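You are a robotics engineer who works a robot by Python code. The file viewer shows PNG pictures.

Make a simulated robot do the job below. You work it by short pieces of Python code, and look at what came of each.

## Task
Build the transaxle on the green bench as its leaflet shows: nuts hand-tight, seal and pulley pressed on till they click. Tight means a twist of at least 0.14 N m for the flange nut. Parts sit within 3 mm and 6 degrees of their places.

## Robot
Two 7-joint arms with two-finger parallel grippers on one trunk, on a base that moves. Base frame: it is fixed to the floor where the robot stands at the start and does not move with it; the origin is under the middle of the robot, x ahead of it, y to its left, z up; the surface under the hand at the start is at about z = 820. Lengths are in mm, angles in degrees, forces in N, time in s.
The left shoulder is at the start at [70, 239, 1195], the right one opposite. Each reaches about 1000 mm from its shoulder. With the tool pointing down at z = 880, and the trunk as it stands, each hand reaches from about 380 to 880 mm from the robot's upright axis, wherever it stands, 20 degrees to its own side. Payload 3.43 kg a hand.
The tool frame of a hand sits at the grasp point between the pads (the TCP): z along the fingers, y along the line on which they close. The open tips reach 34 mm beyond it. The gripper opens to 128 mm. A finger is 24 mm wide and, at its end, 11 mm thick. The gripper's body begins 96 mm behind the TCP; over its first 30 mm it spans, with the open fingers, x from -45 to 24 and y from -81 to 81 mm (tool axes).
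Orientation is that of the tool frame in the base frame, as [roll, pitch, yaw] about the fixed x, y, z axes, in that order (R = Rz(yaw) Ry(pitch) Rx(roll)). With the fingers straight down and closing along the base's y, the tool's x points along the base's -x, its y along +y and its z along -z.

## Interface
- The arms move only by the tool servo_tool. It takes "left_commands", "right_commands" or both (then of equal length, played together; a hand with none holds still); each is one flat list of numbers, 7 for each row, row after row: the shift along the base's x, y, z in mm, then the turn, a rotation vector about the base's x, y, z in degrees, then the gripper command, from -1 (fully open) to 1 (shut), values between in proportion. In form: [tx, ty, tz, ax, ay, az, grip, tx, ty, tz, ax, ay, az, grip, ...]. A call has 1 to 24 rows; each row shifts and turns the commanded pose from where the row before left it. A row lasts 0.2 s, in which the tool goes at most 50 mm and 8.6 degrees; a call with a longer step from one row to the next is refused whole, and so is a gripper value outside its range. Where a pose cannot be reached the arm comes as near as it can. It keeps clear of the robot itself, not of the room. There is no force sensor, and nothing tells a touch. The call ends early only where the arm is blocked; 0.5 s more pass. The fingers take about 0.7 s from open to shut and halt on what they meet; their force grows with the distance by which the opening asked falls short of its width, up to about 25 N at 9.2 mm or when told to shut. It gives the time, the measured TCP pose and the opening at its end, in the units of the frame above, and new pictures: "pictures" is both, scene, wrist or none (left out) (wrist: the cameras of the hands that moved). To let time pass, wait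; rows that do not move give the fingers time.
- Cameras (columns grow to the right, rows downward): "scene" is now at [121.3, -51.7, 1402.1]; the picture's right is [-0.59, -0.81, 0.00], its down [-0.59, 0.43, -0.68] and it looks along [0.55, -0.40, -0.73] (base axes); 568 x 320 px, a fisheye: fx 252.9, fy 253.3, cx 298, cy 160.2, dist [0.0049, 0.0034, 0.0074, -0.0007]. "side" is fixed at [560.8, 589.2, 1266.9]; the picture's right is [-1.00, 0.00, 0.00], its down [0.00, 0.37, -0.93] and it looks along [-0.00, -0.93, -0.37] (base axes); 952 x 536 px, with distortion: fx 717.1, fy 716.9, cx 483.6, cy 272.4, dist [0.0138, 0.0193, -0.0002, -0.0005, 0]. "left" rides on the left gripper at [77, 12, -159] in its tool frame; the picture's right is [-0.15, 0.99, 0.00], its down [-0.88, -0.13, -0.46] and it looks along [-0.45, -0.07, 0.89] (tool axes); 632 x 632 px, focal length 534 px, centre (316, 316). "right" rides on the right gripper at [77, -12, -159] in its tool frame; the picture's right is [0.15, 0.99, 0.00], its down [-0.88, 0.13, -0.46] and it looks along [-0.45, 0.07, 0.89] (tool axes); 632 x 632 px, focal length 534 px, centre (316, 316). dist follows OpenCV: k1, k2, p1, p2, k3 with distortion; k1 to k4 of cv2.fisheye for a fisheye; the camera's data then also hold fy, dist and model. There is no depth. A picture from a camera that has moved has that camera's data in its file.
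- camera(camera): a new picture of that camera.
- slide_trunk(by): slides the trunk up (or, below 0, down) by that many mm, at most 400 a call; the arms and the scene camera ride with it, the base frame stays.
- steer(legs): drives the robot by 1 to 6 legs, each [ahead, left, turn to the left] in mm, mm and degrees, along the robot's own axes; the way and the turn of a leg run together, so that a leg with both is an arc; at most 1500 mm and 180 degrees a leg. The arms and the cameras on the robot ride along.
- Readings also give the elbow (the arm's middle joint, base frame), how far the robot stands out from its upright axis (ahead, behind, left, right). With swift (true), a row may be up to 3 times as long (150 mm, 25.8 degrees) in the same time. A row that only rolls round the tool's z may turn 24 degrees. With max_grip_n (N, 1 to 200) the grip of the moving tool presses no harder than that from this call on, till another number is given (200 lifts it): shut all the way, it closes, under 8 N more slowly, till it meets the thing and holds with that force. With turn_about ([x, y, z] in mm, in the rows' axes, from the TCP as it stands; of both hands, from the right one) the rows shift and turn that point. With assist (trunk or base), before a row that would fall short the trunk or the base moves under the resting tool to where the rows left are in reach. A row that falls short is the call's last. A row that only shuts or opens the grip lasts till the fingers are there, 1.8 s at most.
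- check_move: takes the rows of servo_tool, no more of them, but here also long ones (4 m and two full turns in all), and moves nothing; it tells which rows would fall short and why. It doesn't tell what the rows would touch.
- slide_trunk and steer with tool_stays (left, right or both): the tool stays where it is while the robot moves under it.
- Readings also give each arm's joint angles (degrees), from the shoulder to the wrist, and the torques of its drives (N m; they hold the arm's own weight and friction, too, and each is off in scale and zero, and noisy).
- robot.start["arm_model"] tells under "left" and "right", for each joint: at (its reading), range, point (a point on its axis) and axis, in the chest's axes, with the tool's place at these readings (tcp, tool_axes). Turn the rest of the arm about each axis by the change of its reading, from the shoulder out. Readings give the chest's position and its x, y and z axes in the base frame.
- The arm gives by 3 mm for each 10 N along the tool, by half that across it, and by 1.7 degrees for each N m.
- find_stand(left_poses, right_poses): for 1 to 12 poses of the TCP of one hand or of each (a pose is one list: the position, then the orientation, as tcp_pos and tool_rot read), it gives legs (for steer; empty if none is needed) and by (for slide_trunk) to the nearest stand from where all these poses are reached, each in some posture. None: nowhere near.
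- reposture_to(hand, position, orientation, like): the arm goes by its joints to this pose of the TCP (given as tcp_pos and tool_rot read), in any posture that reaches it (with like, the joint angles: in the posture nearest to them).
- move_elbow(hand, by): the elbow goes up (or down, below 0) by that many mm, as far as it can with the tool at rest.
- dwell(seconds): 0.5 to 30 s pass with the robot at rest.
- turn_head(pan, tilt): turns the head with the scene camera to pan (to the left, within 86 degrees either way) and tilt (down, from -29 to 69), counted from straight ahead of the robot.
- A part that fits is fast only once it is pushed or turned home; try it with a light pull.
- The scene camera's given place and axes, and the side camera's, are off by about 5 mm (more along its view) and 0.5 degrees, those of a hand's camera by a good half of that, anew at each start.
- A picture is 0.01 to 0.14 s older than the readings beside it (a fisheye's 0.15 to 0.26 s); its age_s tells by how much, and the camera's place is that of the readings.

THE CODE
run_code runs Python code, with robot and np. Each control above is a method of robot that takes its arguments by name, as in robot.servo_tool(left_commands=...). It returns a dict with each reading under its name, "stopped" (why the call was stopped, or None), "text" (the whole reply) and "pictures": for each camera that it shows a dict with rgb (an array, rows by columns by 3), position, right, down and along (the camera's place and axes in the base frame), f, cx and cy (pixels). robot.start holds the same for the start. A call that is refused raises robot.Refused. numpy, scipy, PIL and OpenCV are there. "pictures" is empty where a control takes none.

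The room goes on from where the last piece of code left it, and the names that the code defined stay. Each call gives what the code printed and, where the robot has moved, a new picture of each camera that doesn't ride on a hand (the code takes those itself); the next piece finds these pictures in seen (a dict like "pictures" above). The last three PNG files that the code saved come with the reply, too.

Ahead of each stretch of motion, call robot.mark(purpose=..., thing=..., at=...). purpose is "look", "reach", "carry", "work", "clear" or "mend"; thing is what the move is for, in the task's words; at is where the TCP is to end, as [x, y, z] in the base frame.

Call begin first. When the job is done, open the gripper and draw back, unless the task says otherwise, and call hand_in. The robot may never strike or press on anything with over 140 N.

Request:
begin()

```text
The code runs in /workdir/runs/start0.
clock: 0.0
left_tcp_pos: [578.4, -82.5, 1143.0]
left_tool_rot: [179.9, -0.1, 179.9]
left_gripper_width: 127.9
left_joint angles: [103.5, 3.8, -79.8, 81.5, -78.2, 102.6, -99.8]
left_joint torques: [27.6, -0.11, 7.52, -1.74, 0.05, 0.31, 0.3]
left_elbow: [486.5, 232.7, 1301.5]
right_tcp_pos: [453.6, -575.1, 1157.9]
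right_tool_rot: [-180.0, 0.0, -179.9]
right_gripper_width: 127.9
right_joint angles: [-4.2, 115.2, 10.3, 100.7, 115.6, -90.5, 14.0]
right_joint torques: [12.67, 19.96, 8.49, -3.32, -0.03, 0.28, -0.16]
right_elbow: [114.1, -625.1, 1377.7]
trunk travel left (down, up): [-675.0, 265.0]
robot x, y, heading: [-0.7, 3.7, -0.1]
stands out: [623.0, 299.0, 308.0, 707.0]
chest position: [2.4, -2.1, 1194.5]
chest axes: [[1.0, 0.0, -0.0035], [0.0, 1.0, 0.0023], [0.0035, -0.0023, 1.0]]
head pan, tilt: [-36.2, 46.9]
at 0 s; pictures: scene, side
```

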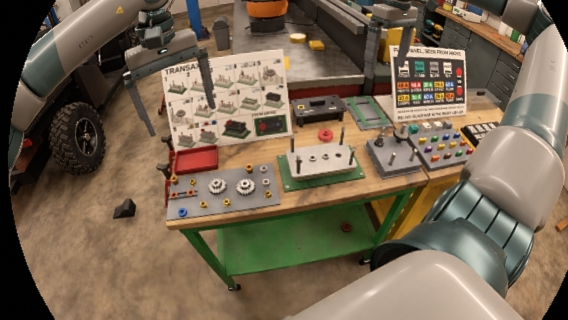

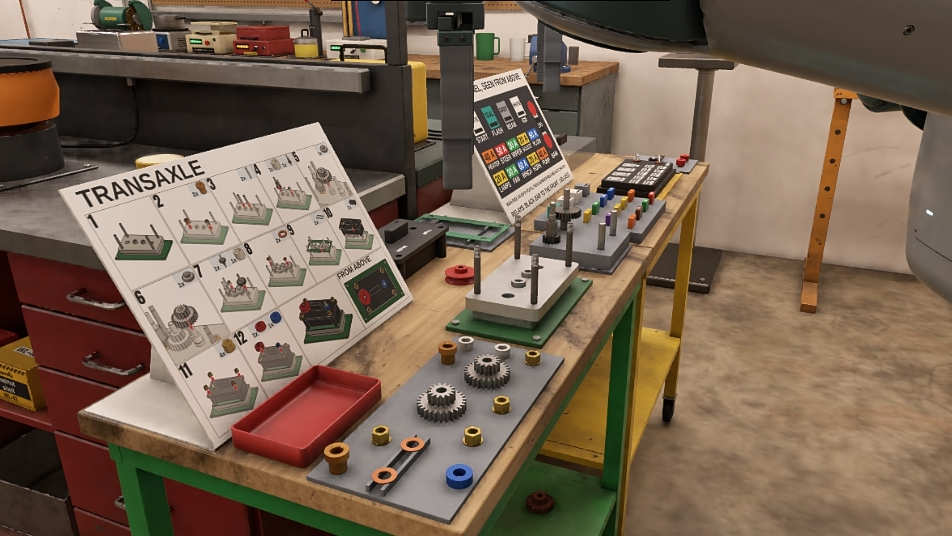

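```python
from PIL import Image
import cv2, json
print({k:(v if k not in('pictures',) else None) for k,v in robot.start.items() if k!='text'})
P={}
for c in ['scene','side','left','right']:
    r=robot.camera(camera=c)
    p=r['pictures'][c]; P[c]=p
    print(c,{k:v for k,v in p.items() if k!='rgb'})
    Image.fromarray(p['rgb']).save(f'{c}0.png')
im=Image.fromarray(P['side']['rgb']).crop((50,110,430,460)).resize((1520,1400),Image.LANCZOS); im.save('leaf.png')
```

```text
{'stopped': None, 'clock': 0.0, 'left_tcp_pos': [578.4, -82.5, 1143.0], 'left_tool_rot': [179.9, -0.1, 179.9], 'left_gripper_width': 127.9, 'left_joint angles': [103.5, 3.8, -79.8, 81.5, -78.2, 102.6, -99.8], 'left_joint torques': [27.6, -0.11, 7.52, -1.74, 0.05, 0.31, 0.3], 'left_elbow': [486.5, 232.7, 1301.5], 'right_tcp_pos': [453.6, -575.1, 1157.9], 'right_tool_rot': [-180.0, 0.0, -179.9], 'right_gripper_width': 127.9, 'right_joint angles': [-4.2, 115.2, 10.3, 100.7, 115.6, -90.5, 14.0], 'right_joint torques': [12.67, 19.96, 8.49, -3.32, -0.03, 0.28, -0.16], 'right_elbow': [114.1, -625.1, 1377.7], 'trunk travel left (down, up)': [-675.0, 265.0], 'robot x, y, heading': [-0.7, 3.7, -0.1], 'stands out': [623.0, 299.0, 308.0, 707.0], 'chest position': [2.4, -2.1, 1194.5], 'chest axes': [[1.0, 0.0, -0.0035], [0.0, 1.0, 0.0023], [0.0035, -0.0023, 1.0]], 'head pan, tilt': [-36.2, 46.9], 'pictures': None, 'arm_model': {'left': {'at': [103.46, 3.82, -79.75, 81.49, -78.19, 102.65, -99.78], 'range': [[-66.0, 170.0], [-23.0, 147.0], [-147.0, 147.0], [2.0, 144.0], [-164.0, 164.0], [-115.0, 115.0], [-172.0, 172.0]], 'point': [[65.8, 166.0, 0.2], [65.8, 242.2, 0.0], [190.4, 250.8, 30.3], [481.8, 238.9, 107.2], [530.8, 142.3, 137.9], [568.6, -77.5, 189.0], [568.9, -77.7, 134.0]], 'axis': [[0.0, -1.0, 0.0023], [-0.2362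, 0.0022, 0.9717], [-0.9695, -0.0671, -0.2355], [0.2439, -0.1797, -0.953], [-0.165, 0.9607, -0.2234], [0.9854, 0.1704, 0.0053], [-0.006, 0.0036, 1.0]], 'slides': [False, False, False, False, False, False, False], 'tcp': [570.0, -78.4, -47.0], 'tool_axes': [[-1.0, -0.0006, -0.006], [-0.0005, 1.0, -0.0036], [0.006, -0.0036, -1.0]]}, 'right': {'at': [-4.18, 115.16, 10.32, 100.66, 115.56, -90.45, 14.0], 'range': [[-66.0, 170.0], [-23.0, 147.0], [-147.0, 147.0], [2.0, 144.0], [-164.0, 164.0], [-115.0, 115.0], [-172.0, 172.0]], 'point': [[65.8, -160.5, 1.0], [65.8, -236.7, 1.1], [69.6, -352.9, 55.9], [110.8, -621.5, 186.8], [222.2, -624.0, 202.4], [444.3, -568.5, 205.3], [444.6, -568.7, 150.3]], 'axis': [[0.0, -1.0, 0.0023], [-0.9976, 0.0002, 0.0694], [0.0295, -0.9042, 0.4262], [-0.1169, 0.4203, 0.8998], [0.9701, 0.2423, 0.0129], [0.2422, -0.9702, 0.0051], [0.0061, -0.0038, -1.0]], 'slides': [False, False, False, False, False, False, False], 'tcp': [445.7, -569.4, -30.7], 'tool_axes': [[-1.0, -0.0003, -0.0061], [-0.0003, 1.0, -0.0038], [0.0061, -0.0038, -1.0]]}}}
scene {'position': array([ 121.3,  -51.7, 1402.1]), 'right': array([-5.901e-01, -8.073e-01,  2.000e-04]), 'down': array([-0.5919,  0.4324, -0.6802]), 'along': array([ 0.5491, -0.4015, -0.733 ]), 'f': 252.9, 'cx': 298.0, 'cy': 160.2, 'fy': 253.3, 'dist': array([ 0.0049,  0.0034,  0.0074, -0.0007]), 'model': 'fisheye', 'age_s': 0.226}
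side {'position': array([ 560.8,  589.2, 1266.9]), 'right': array([-1.e+00,  8.e-04,  0.e+00]), 'down': array([ 3.000e-04,  3.718e-01, -9.283e-01]), 'along': array([-8.000e-04, -9.283e-01, -3.718e-01]), 'f': 717.1, 'cx': 483.6, 'cy': 272.4, 'fy': 716.9, 'dist': array([ 0.0138,  0.0193, -0.0002, -0.0005,  0.    ]), 'model': 'radial', 'age_s': 0.065}
left {'position': array([ 502.5,  -71.6, 1301.9]), 'right': array([0.1453, 0.9894, 0.0017]), 'down': array([ 0.8811, -0.1301,  0.4547]), 'along': array([ 0.4501, -0.0646, -0.8907]), 'f': 534.4, 'cx': 316.0, 'cy': 316.0, 'age_s': 0.016}
right {'position': array([ 377.6, -587.7, 1317.8]), 'right': array([-1.481e-01,  9.890e-01,  4.000e-04]), 'down': array([0.881 , 0.1318, 0.4543]), 'along': array([ 0.4492,  0.0676, -0.8909]), 'f': 534.4, 'cx': 316.0, 'cy': 316.0, 'age_s': 0.017}
at 0 s; pictures: left0.png, right0.png, leaf.png
```

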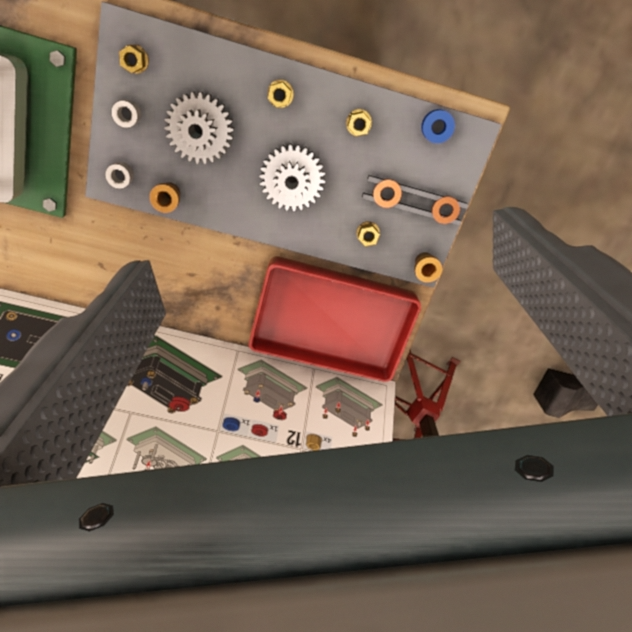

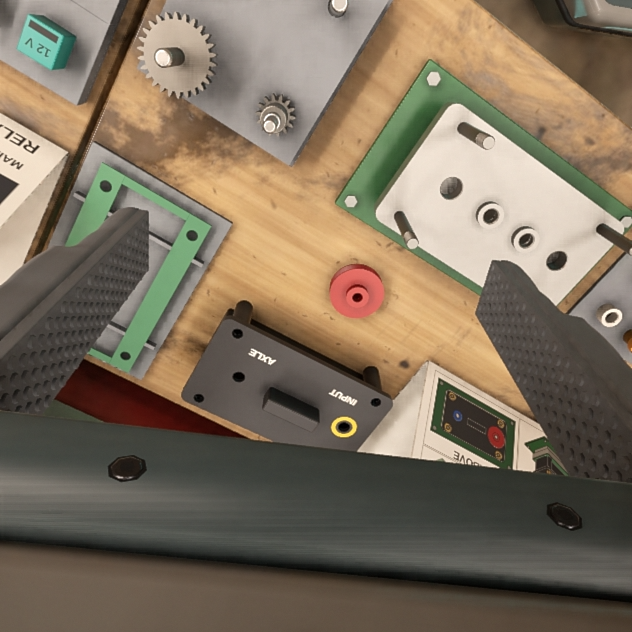

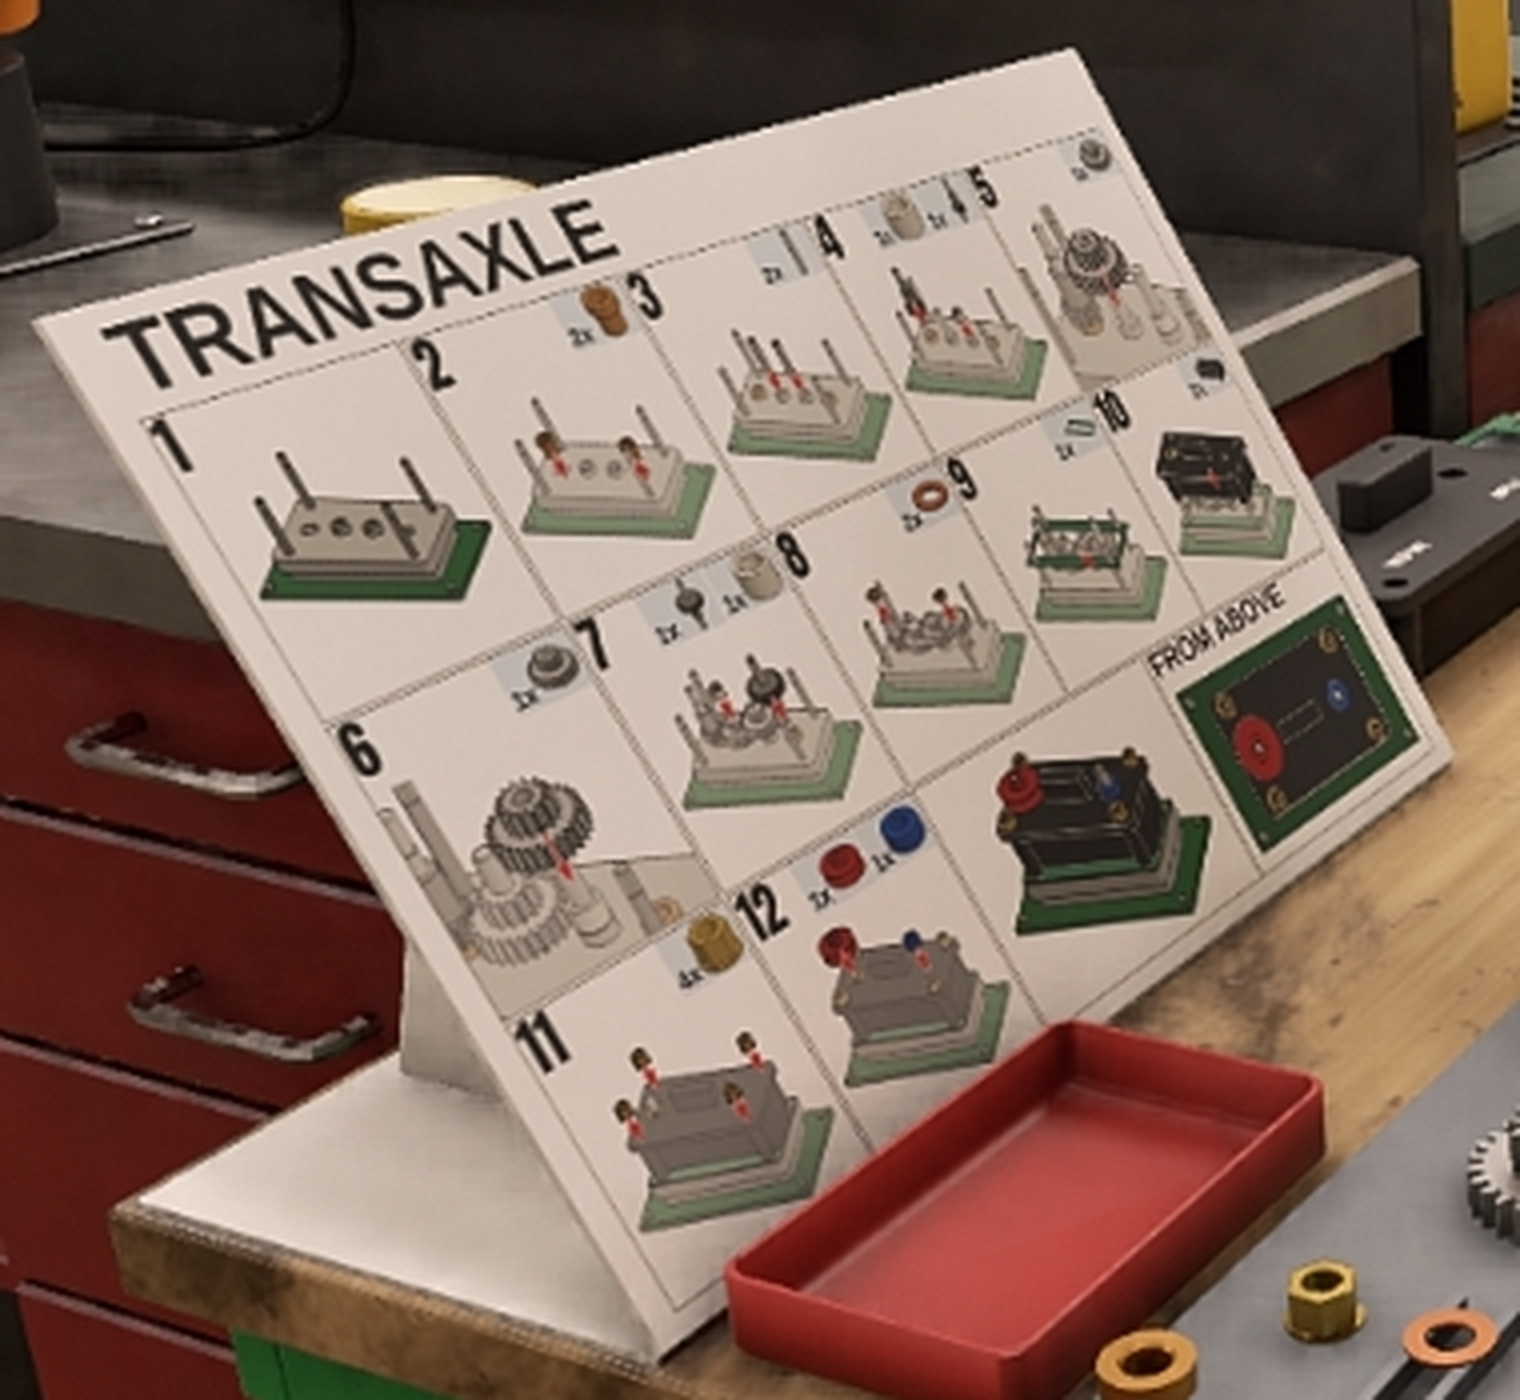

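```python
def grab(c,n=1):
    ps=[robot.camera(camera=c)['pictures'][c] for _ in range(n)]
    p=dict(ps[-1]); p['rgb']=np.mean([q['rgb'].astype(float) for q in ps],0).round().astype(np.uint8); return p
def ray(p,u,v):
    f=p['f']; fy=p.get('fy',f)
    K=np.array([[f,0,p['cx']],[0,fy,p['cy']],[0,0,1.]])
    pt=np.array([[[u,v]]],float)
    if p.get('model')=='fisheye': x,y=cv2.fisheye.undistortPoints(pt,K,np.array(p['dist']))[0,0]
    elif 'dist' in p: x,y=cv2.undistortPoints(pt,K,np.array(p['dist']))[0,0]
    else: x,y=(u-p['cx'])/f,(v-p['cy'])/f
    d=np.array(p['right'])*x+np.array(p['down'])*y+np.array(p['along'])
    return d/np.linalg.norm(d)
def proj(p,X):
    X=np.atleast_2d(np.array(X,float))-p['position']
    c=np.stack([X@p['right'],X@p['down'],X@p['along']],1)
    f=p['f']; fy=p.get('fy',f)
    K=np.array([[f,0,p['cx']],[0,fy,p['cy']],[0,0,1.]])
    if p.get('model')=='fisheye': return cv2.fisheye.projectPoints(c[:,None,:],np.zeros(3),np.zeros(3),K,np.array(p['dist']))[0][:,0]
    if 'dist' in p: return cv2.projectPoints(c[:,None,:],np.zeros(3),np.zeros(3),K,np.array(p['dist']))[0][:,0]
    return np.stack([f*c[:,0]/c[:,2]+p['cx'],f*c[:,1]/c[:,2]+p['cy']],1)
def onz(p,u,v,z):
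    d=ray(p,u,v); return p['position']+d*(z-p['position'][2])/d[2]
def tri(obs):
    A=np.zeros((3,3));b=np.zeros(3)
    for p,u,v in obs:
        d=ray(p,u,v);M=np.eye(3)-np.outer(d,d);A+=M;b+=M@p['position']
    X=np.linalg.solve(A,b)
    return X,[float(np.linalg.norm((np.eye(3)-np.outer(ray(p,u,v),ray(p,u,v)))@(X-p['position']))) for p,u,v in obs]
def crop(p,box,s,name,grid=0):
    rgb=p['rgb'] if isinstance(p,dict) else p
    x0,y0,x1,y1=box
    im=Image.fromarray(rgb).crop(box).resize((int((x1-x0)*s),int((y1-y0)*s)),Image.BICUBIC)
    if grid:
        from PIL import ImageDraw
        d=ImageDraw.Draw(im)
        for x in range((x0//grid+1)*grid,x1,grid):
            d.line([((x-x0+.5)*s,0),((x-x0+.5)*s,8)],fill=(0,255,255)); d.text(((x-x0+.5)*s+2,8),str(x),fill=(0,255,255))
        for y in range((y0//grid+1)*grid,y1,grid):
            d.line([(0,(y-y0+.5)*s),(8,(y-y0+.5)*s)],fill=(0,255,255)); d.text((10,(y-y0+.5)*s-5),str(y),fill=(0,255,255))
    if name: im.save(name)
    return im
A={c:grab(c,8) for c in ['side','scene','left','right']}
src=np.float32([[58.5,190],[318,122],[413,300],[214,450]])
W,H=1800,1400
M=cv2.getPerspectiveTransform(src,np.float32([[0,0],[W,0],[W,H],[0,H]]))
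Image.fromarray(cv2.warpPerspective(A['side']['rgb'],M,(W,H),flags=cv2.INTER_LANCZOS4)).save('leaf.png')
crop(A['side'],(290,140,720,536),3.5,'sideparts.png',20)
crop(A['scene'],(150,40,500,240),4.5,'scenez.png',20)
```

```text
at 0 s; pictures: leaf.png, sideparts.png, scenez.png
```

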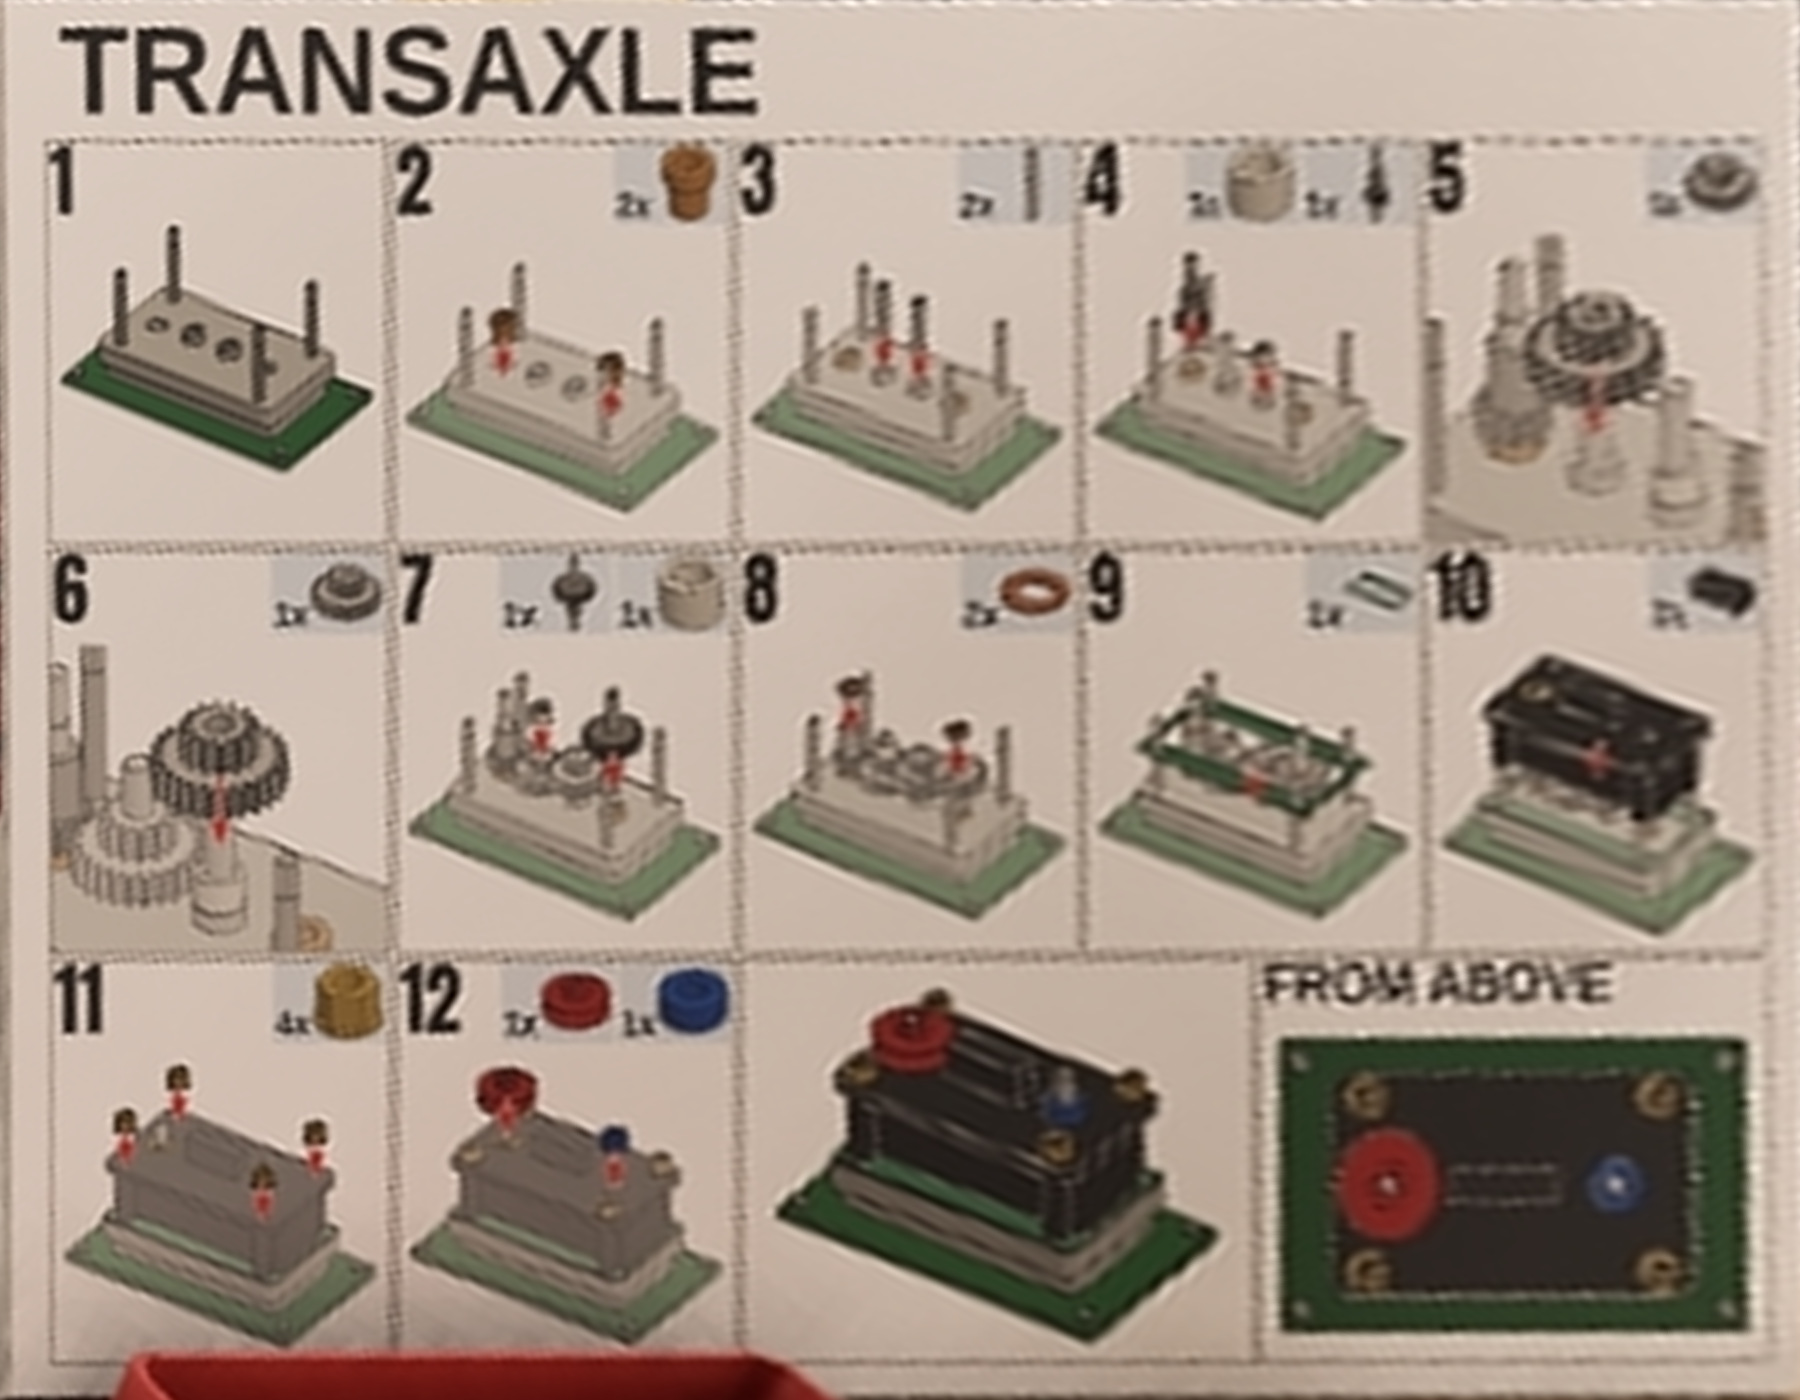

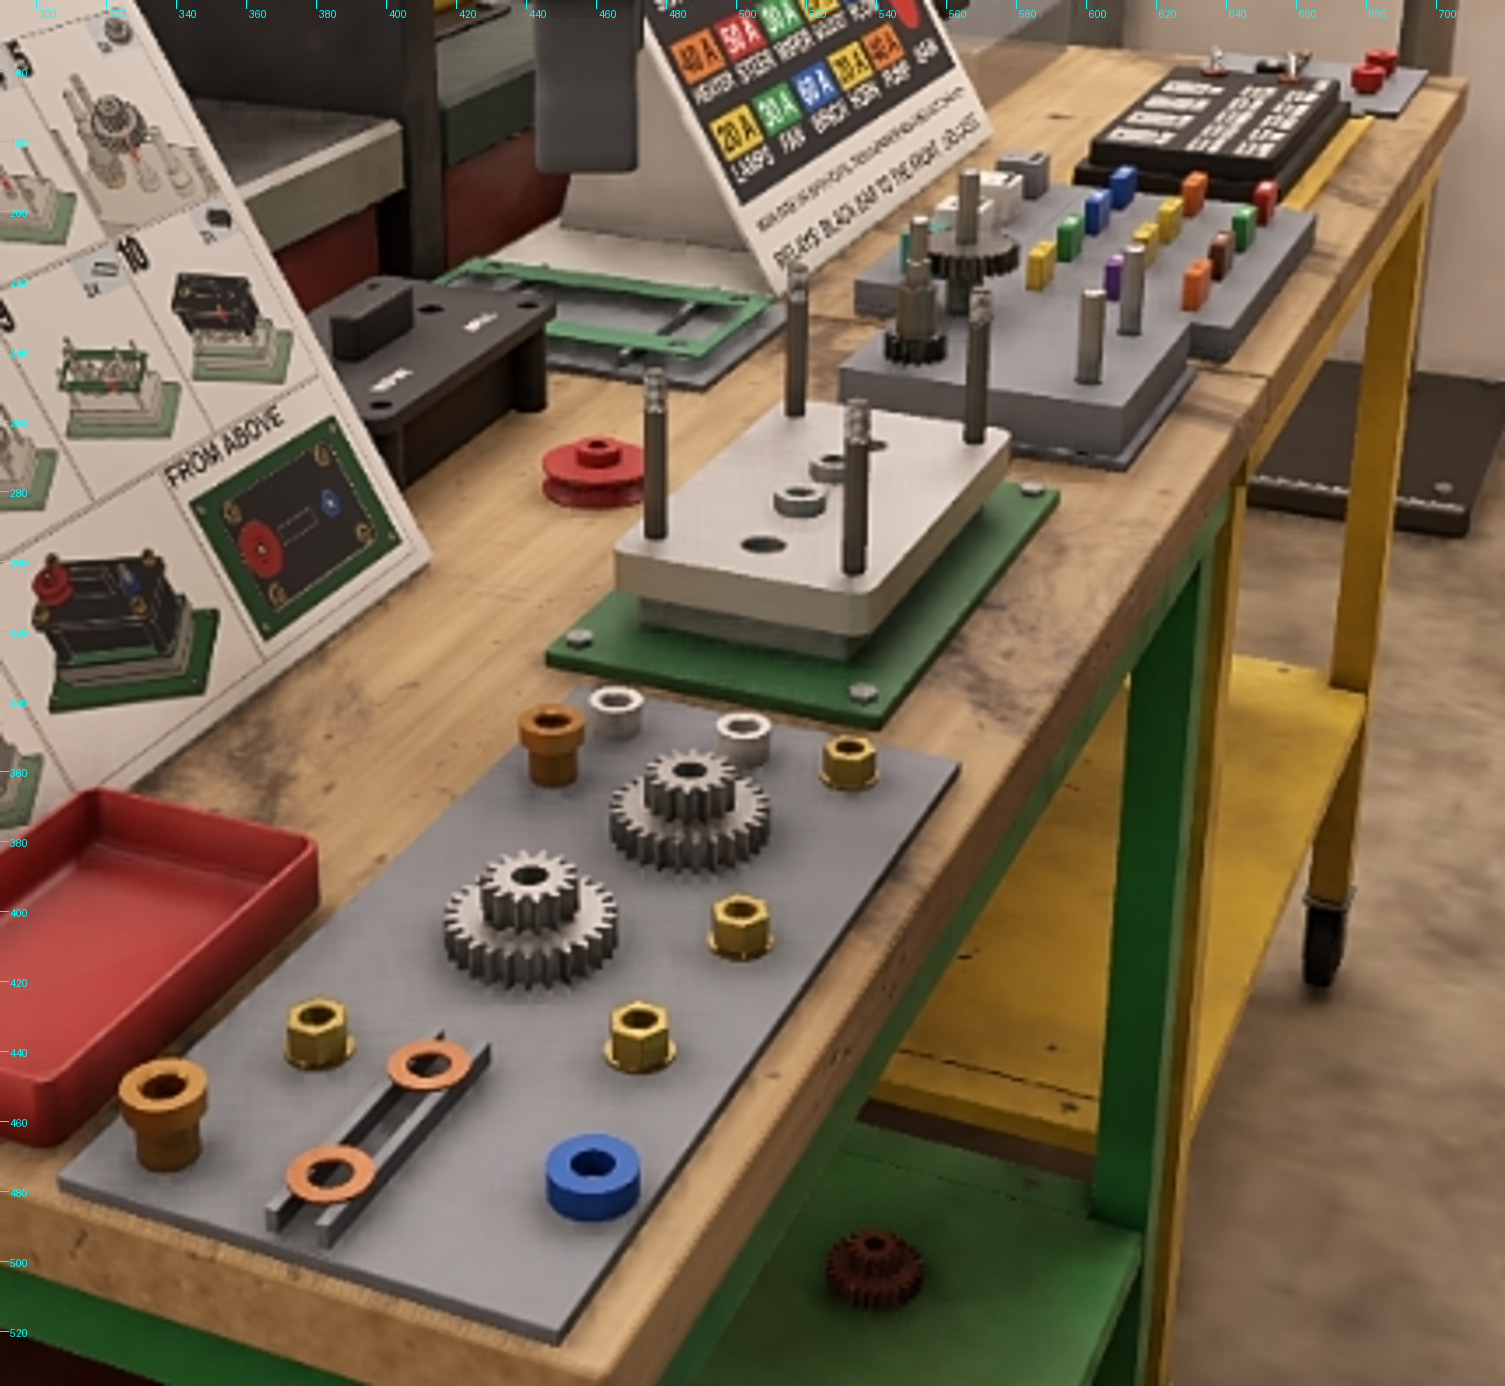

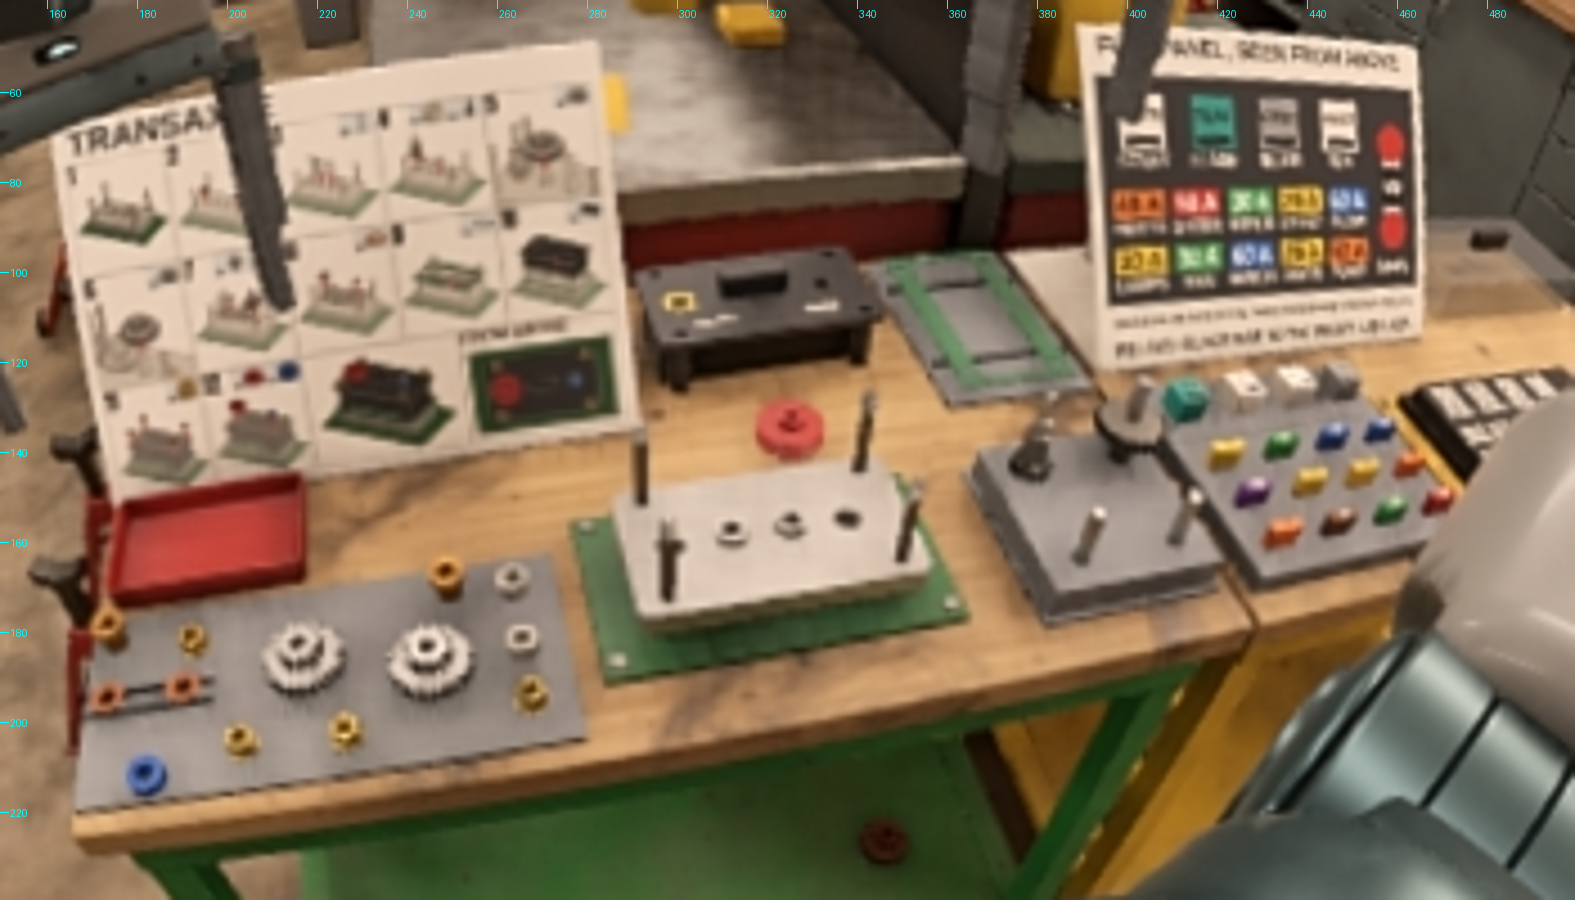

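```python
crop(A['right'],(320,40,632,350),5,'r1.png',20)
crop(A['right'],(40,0,420,460),3.5,'r2.png',20)
crop(A['left'],(0,0,520,320),3.4,'l1.png',20)
```

```text
at 0 s; pictures: r1.png, r2.png, l1.png
```

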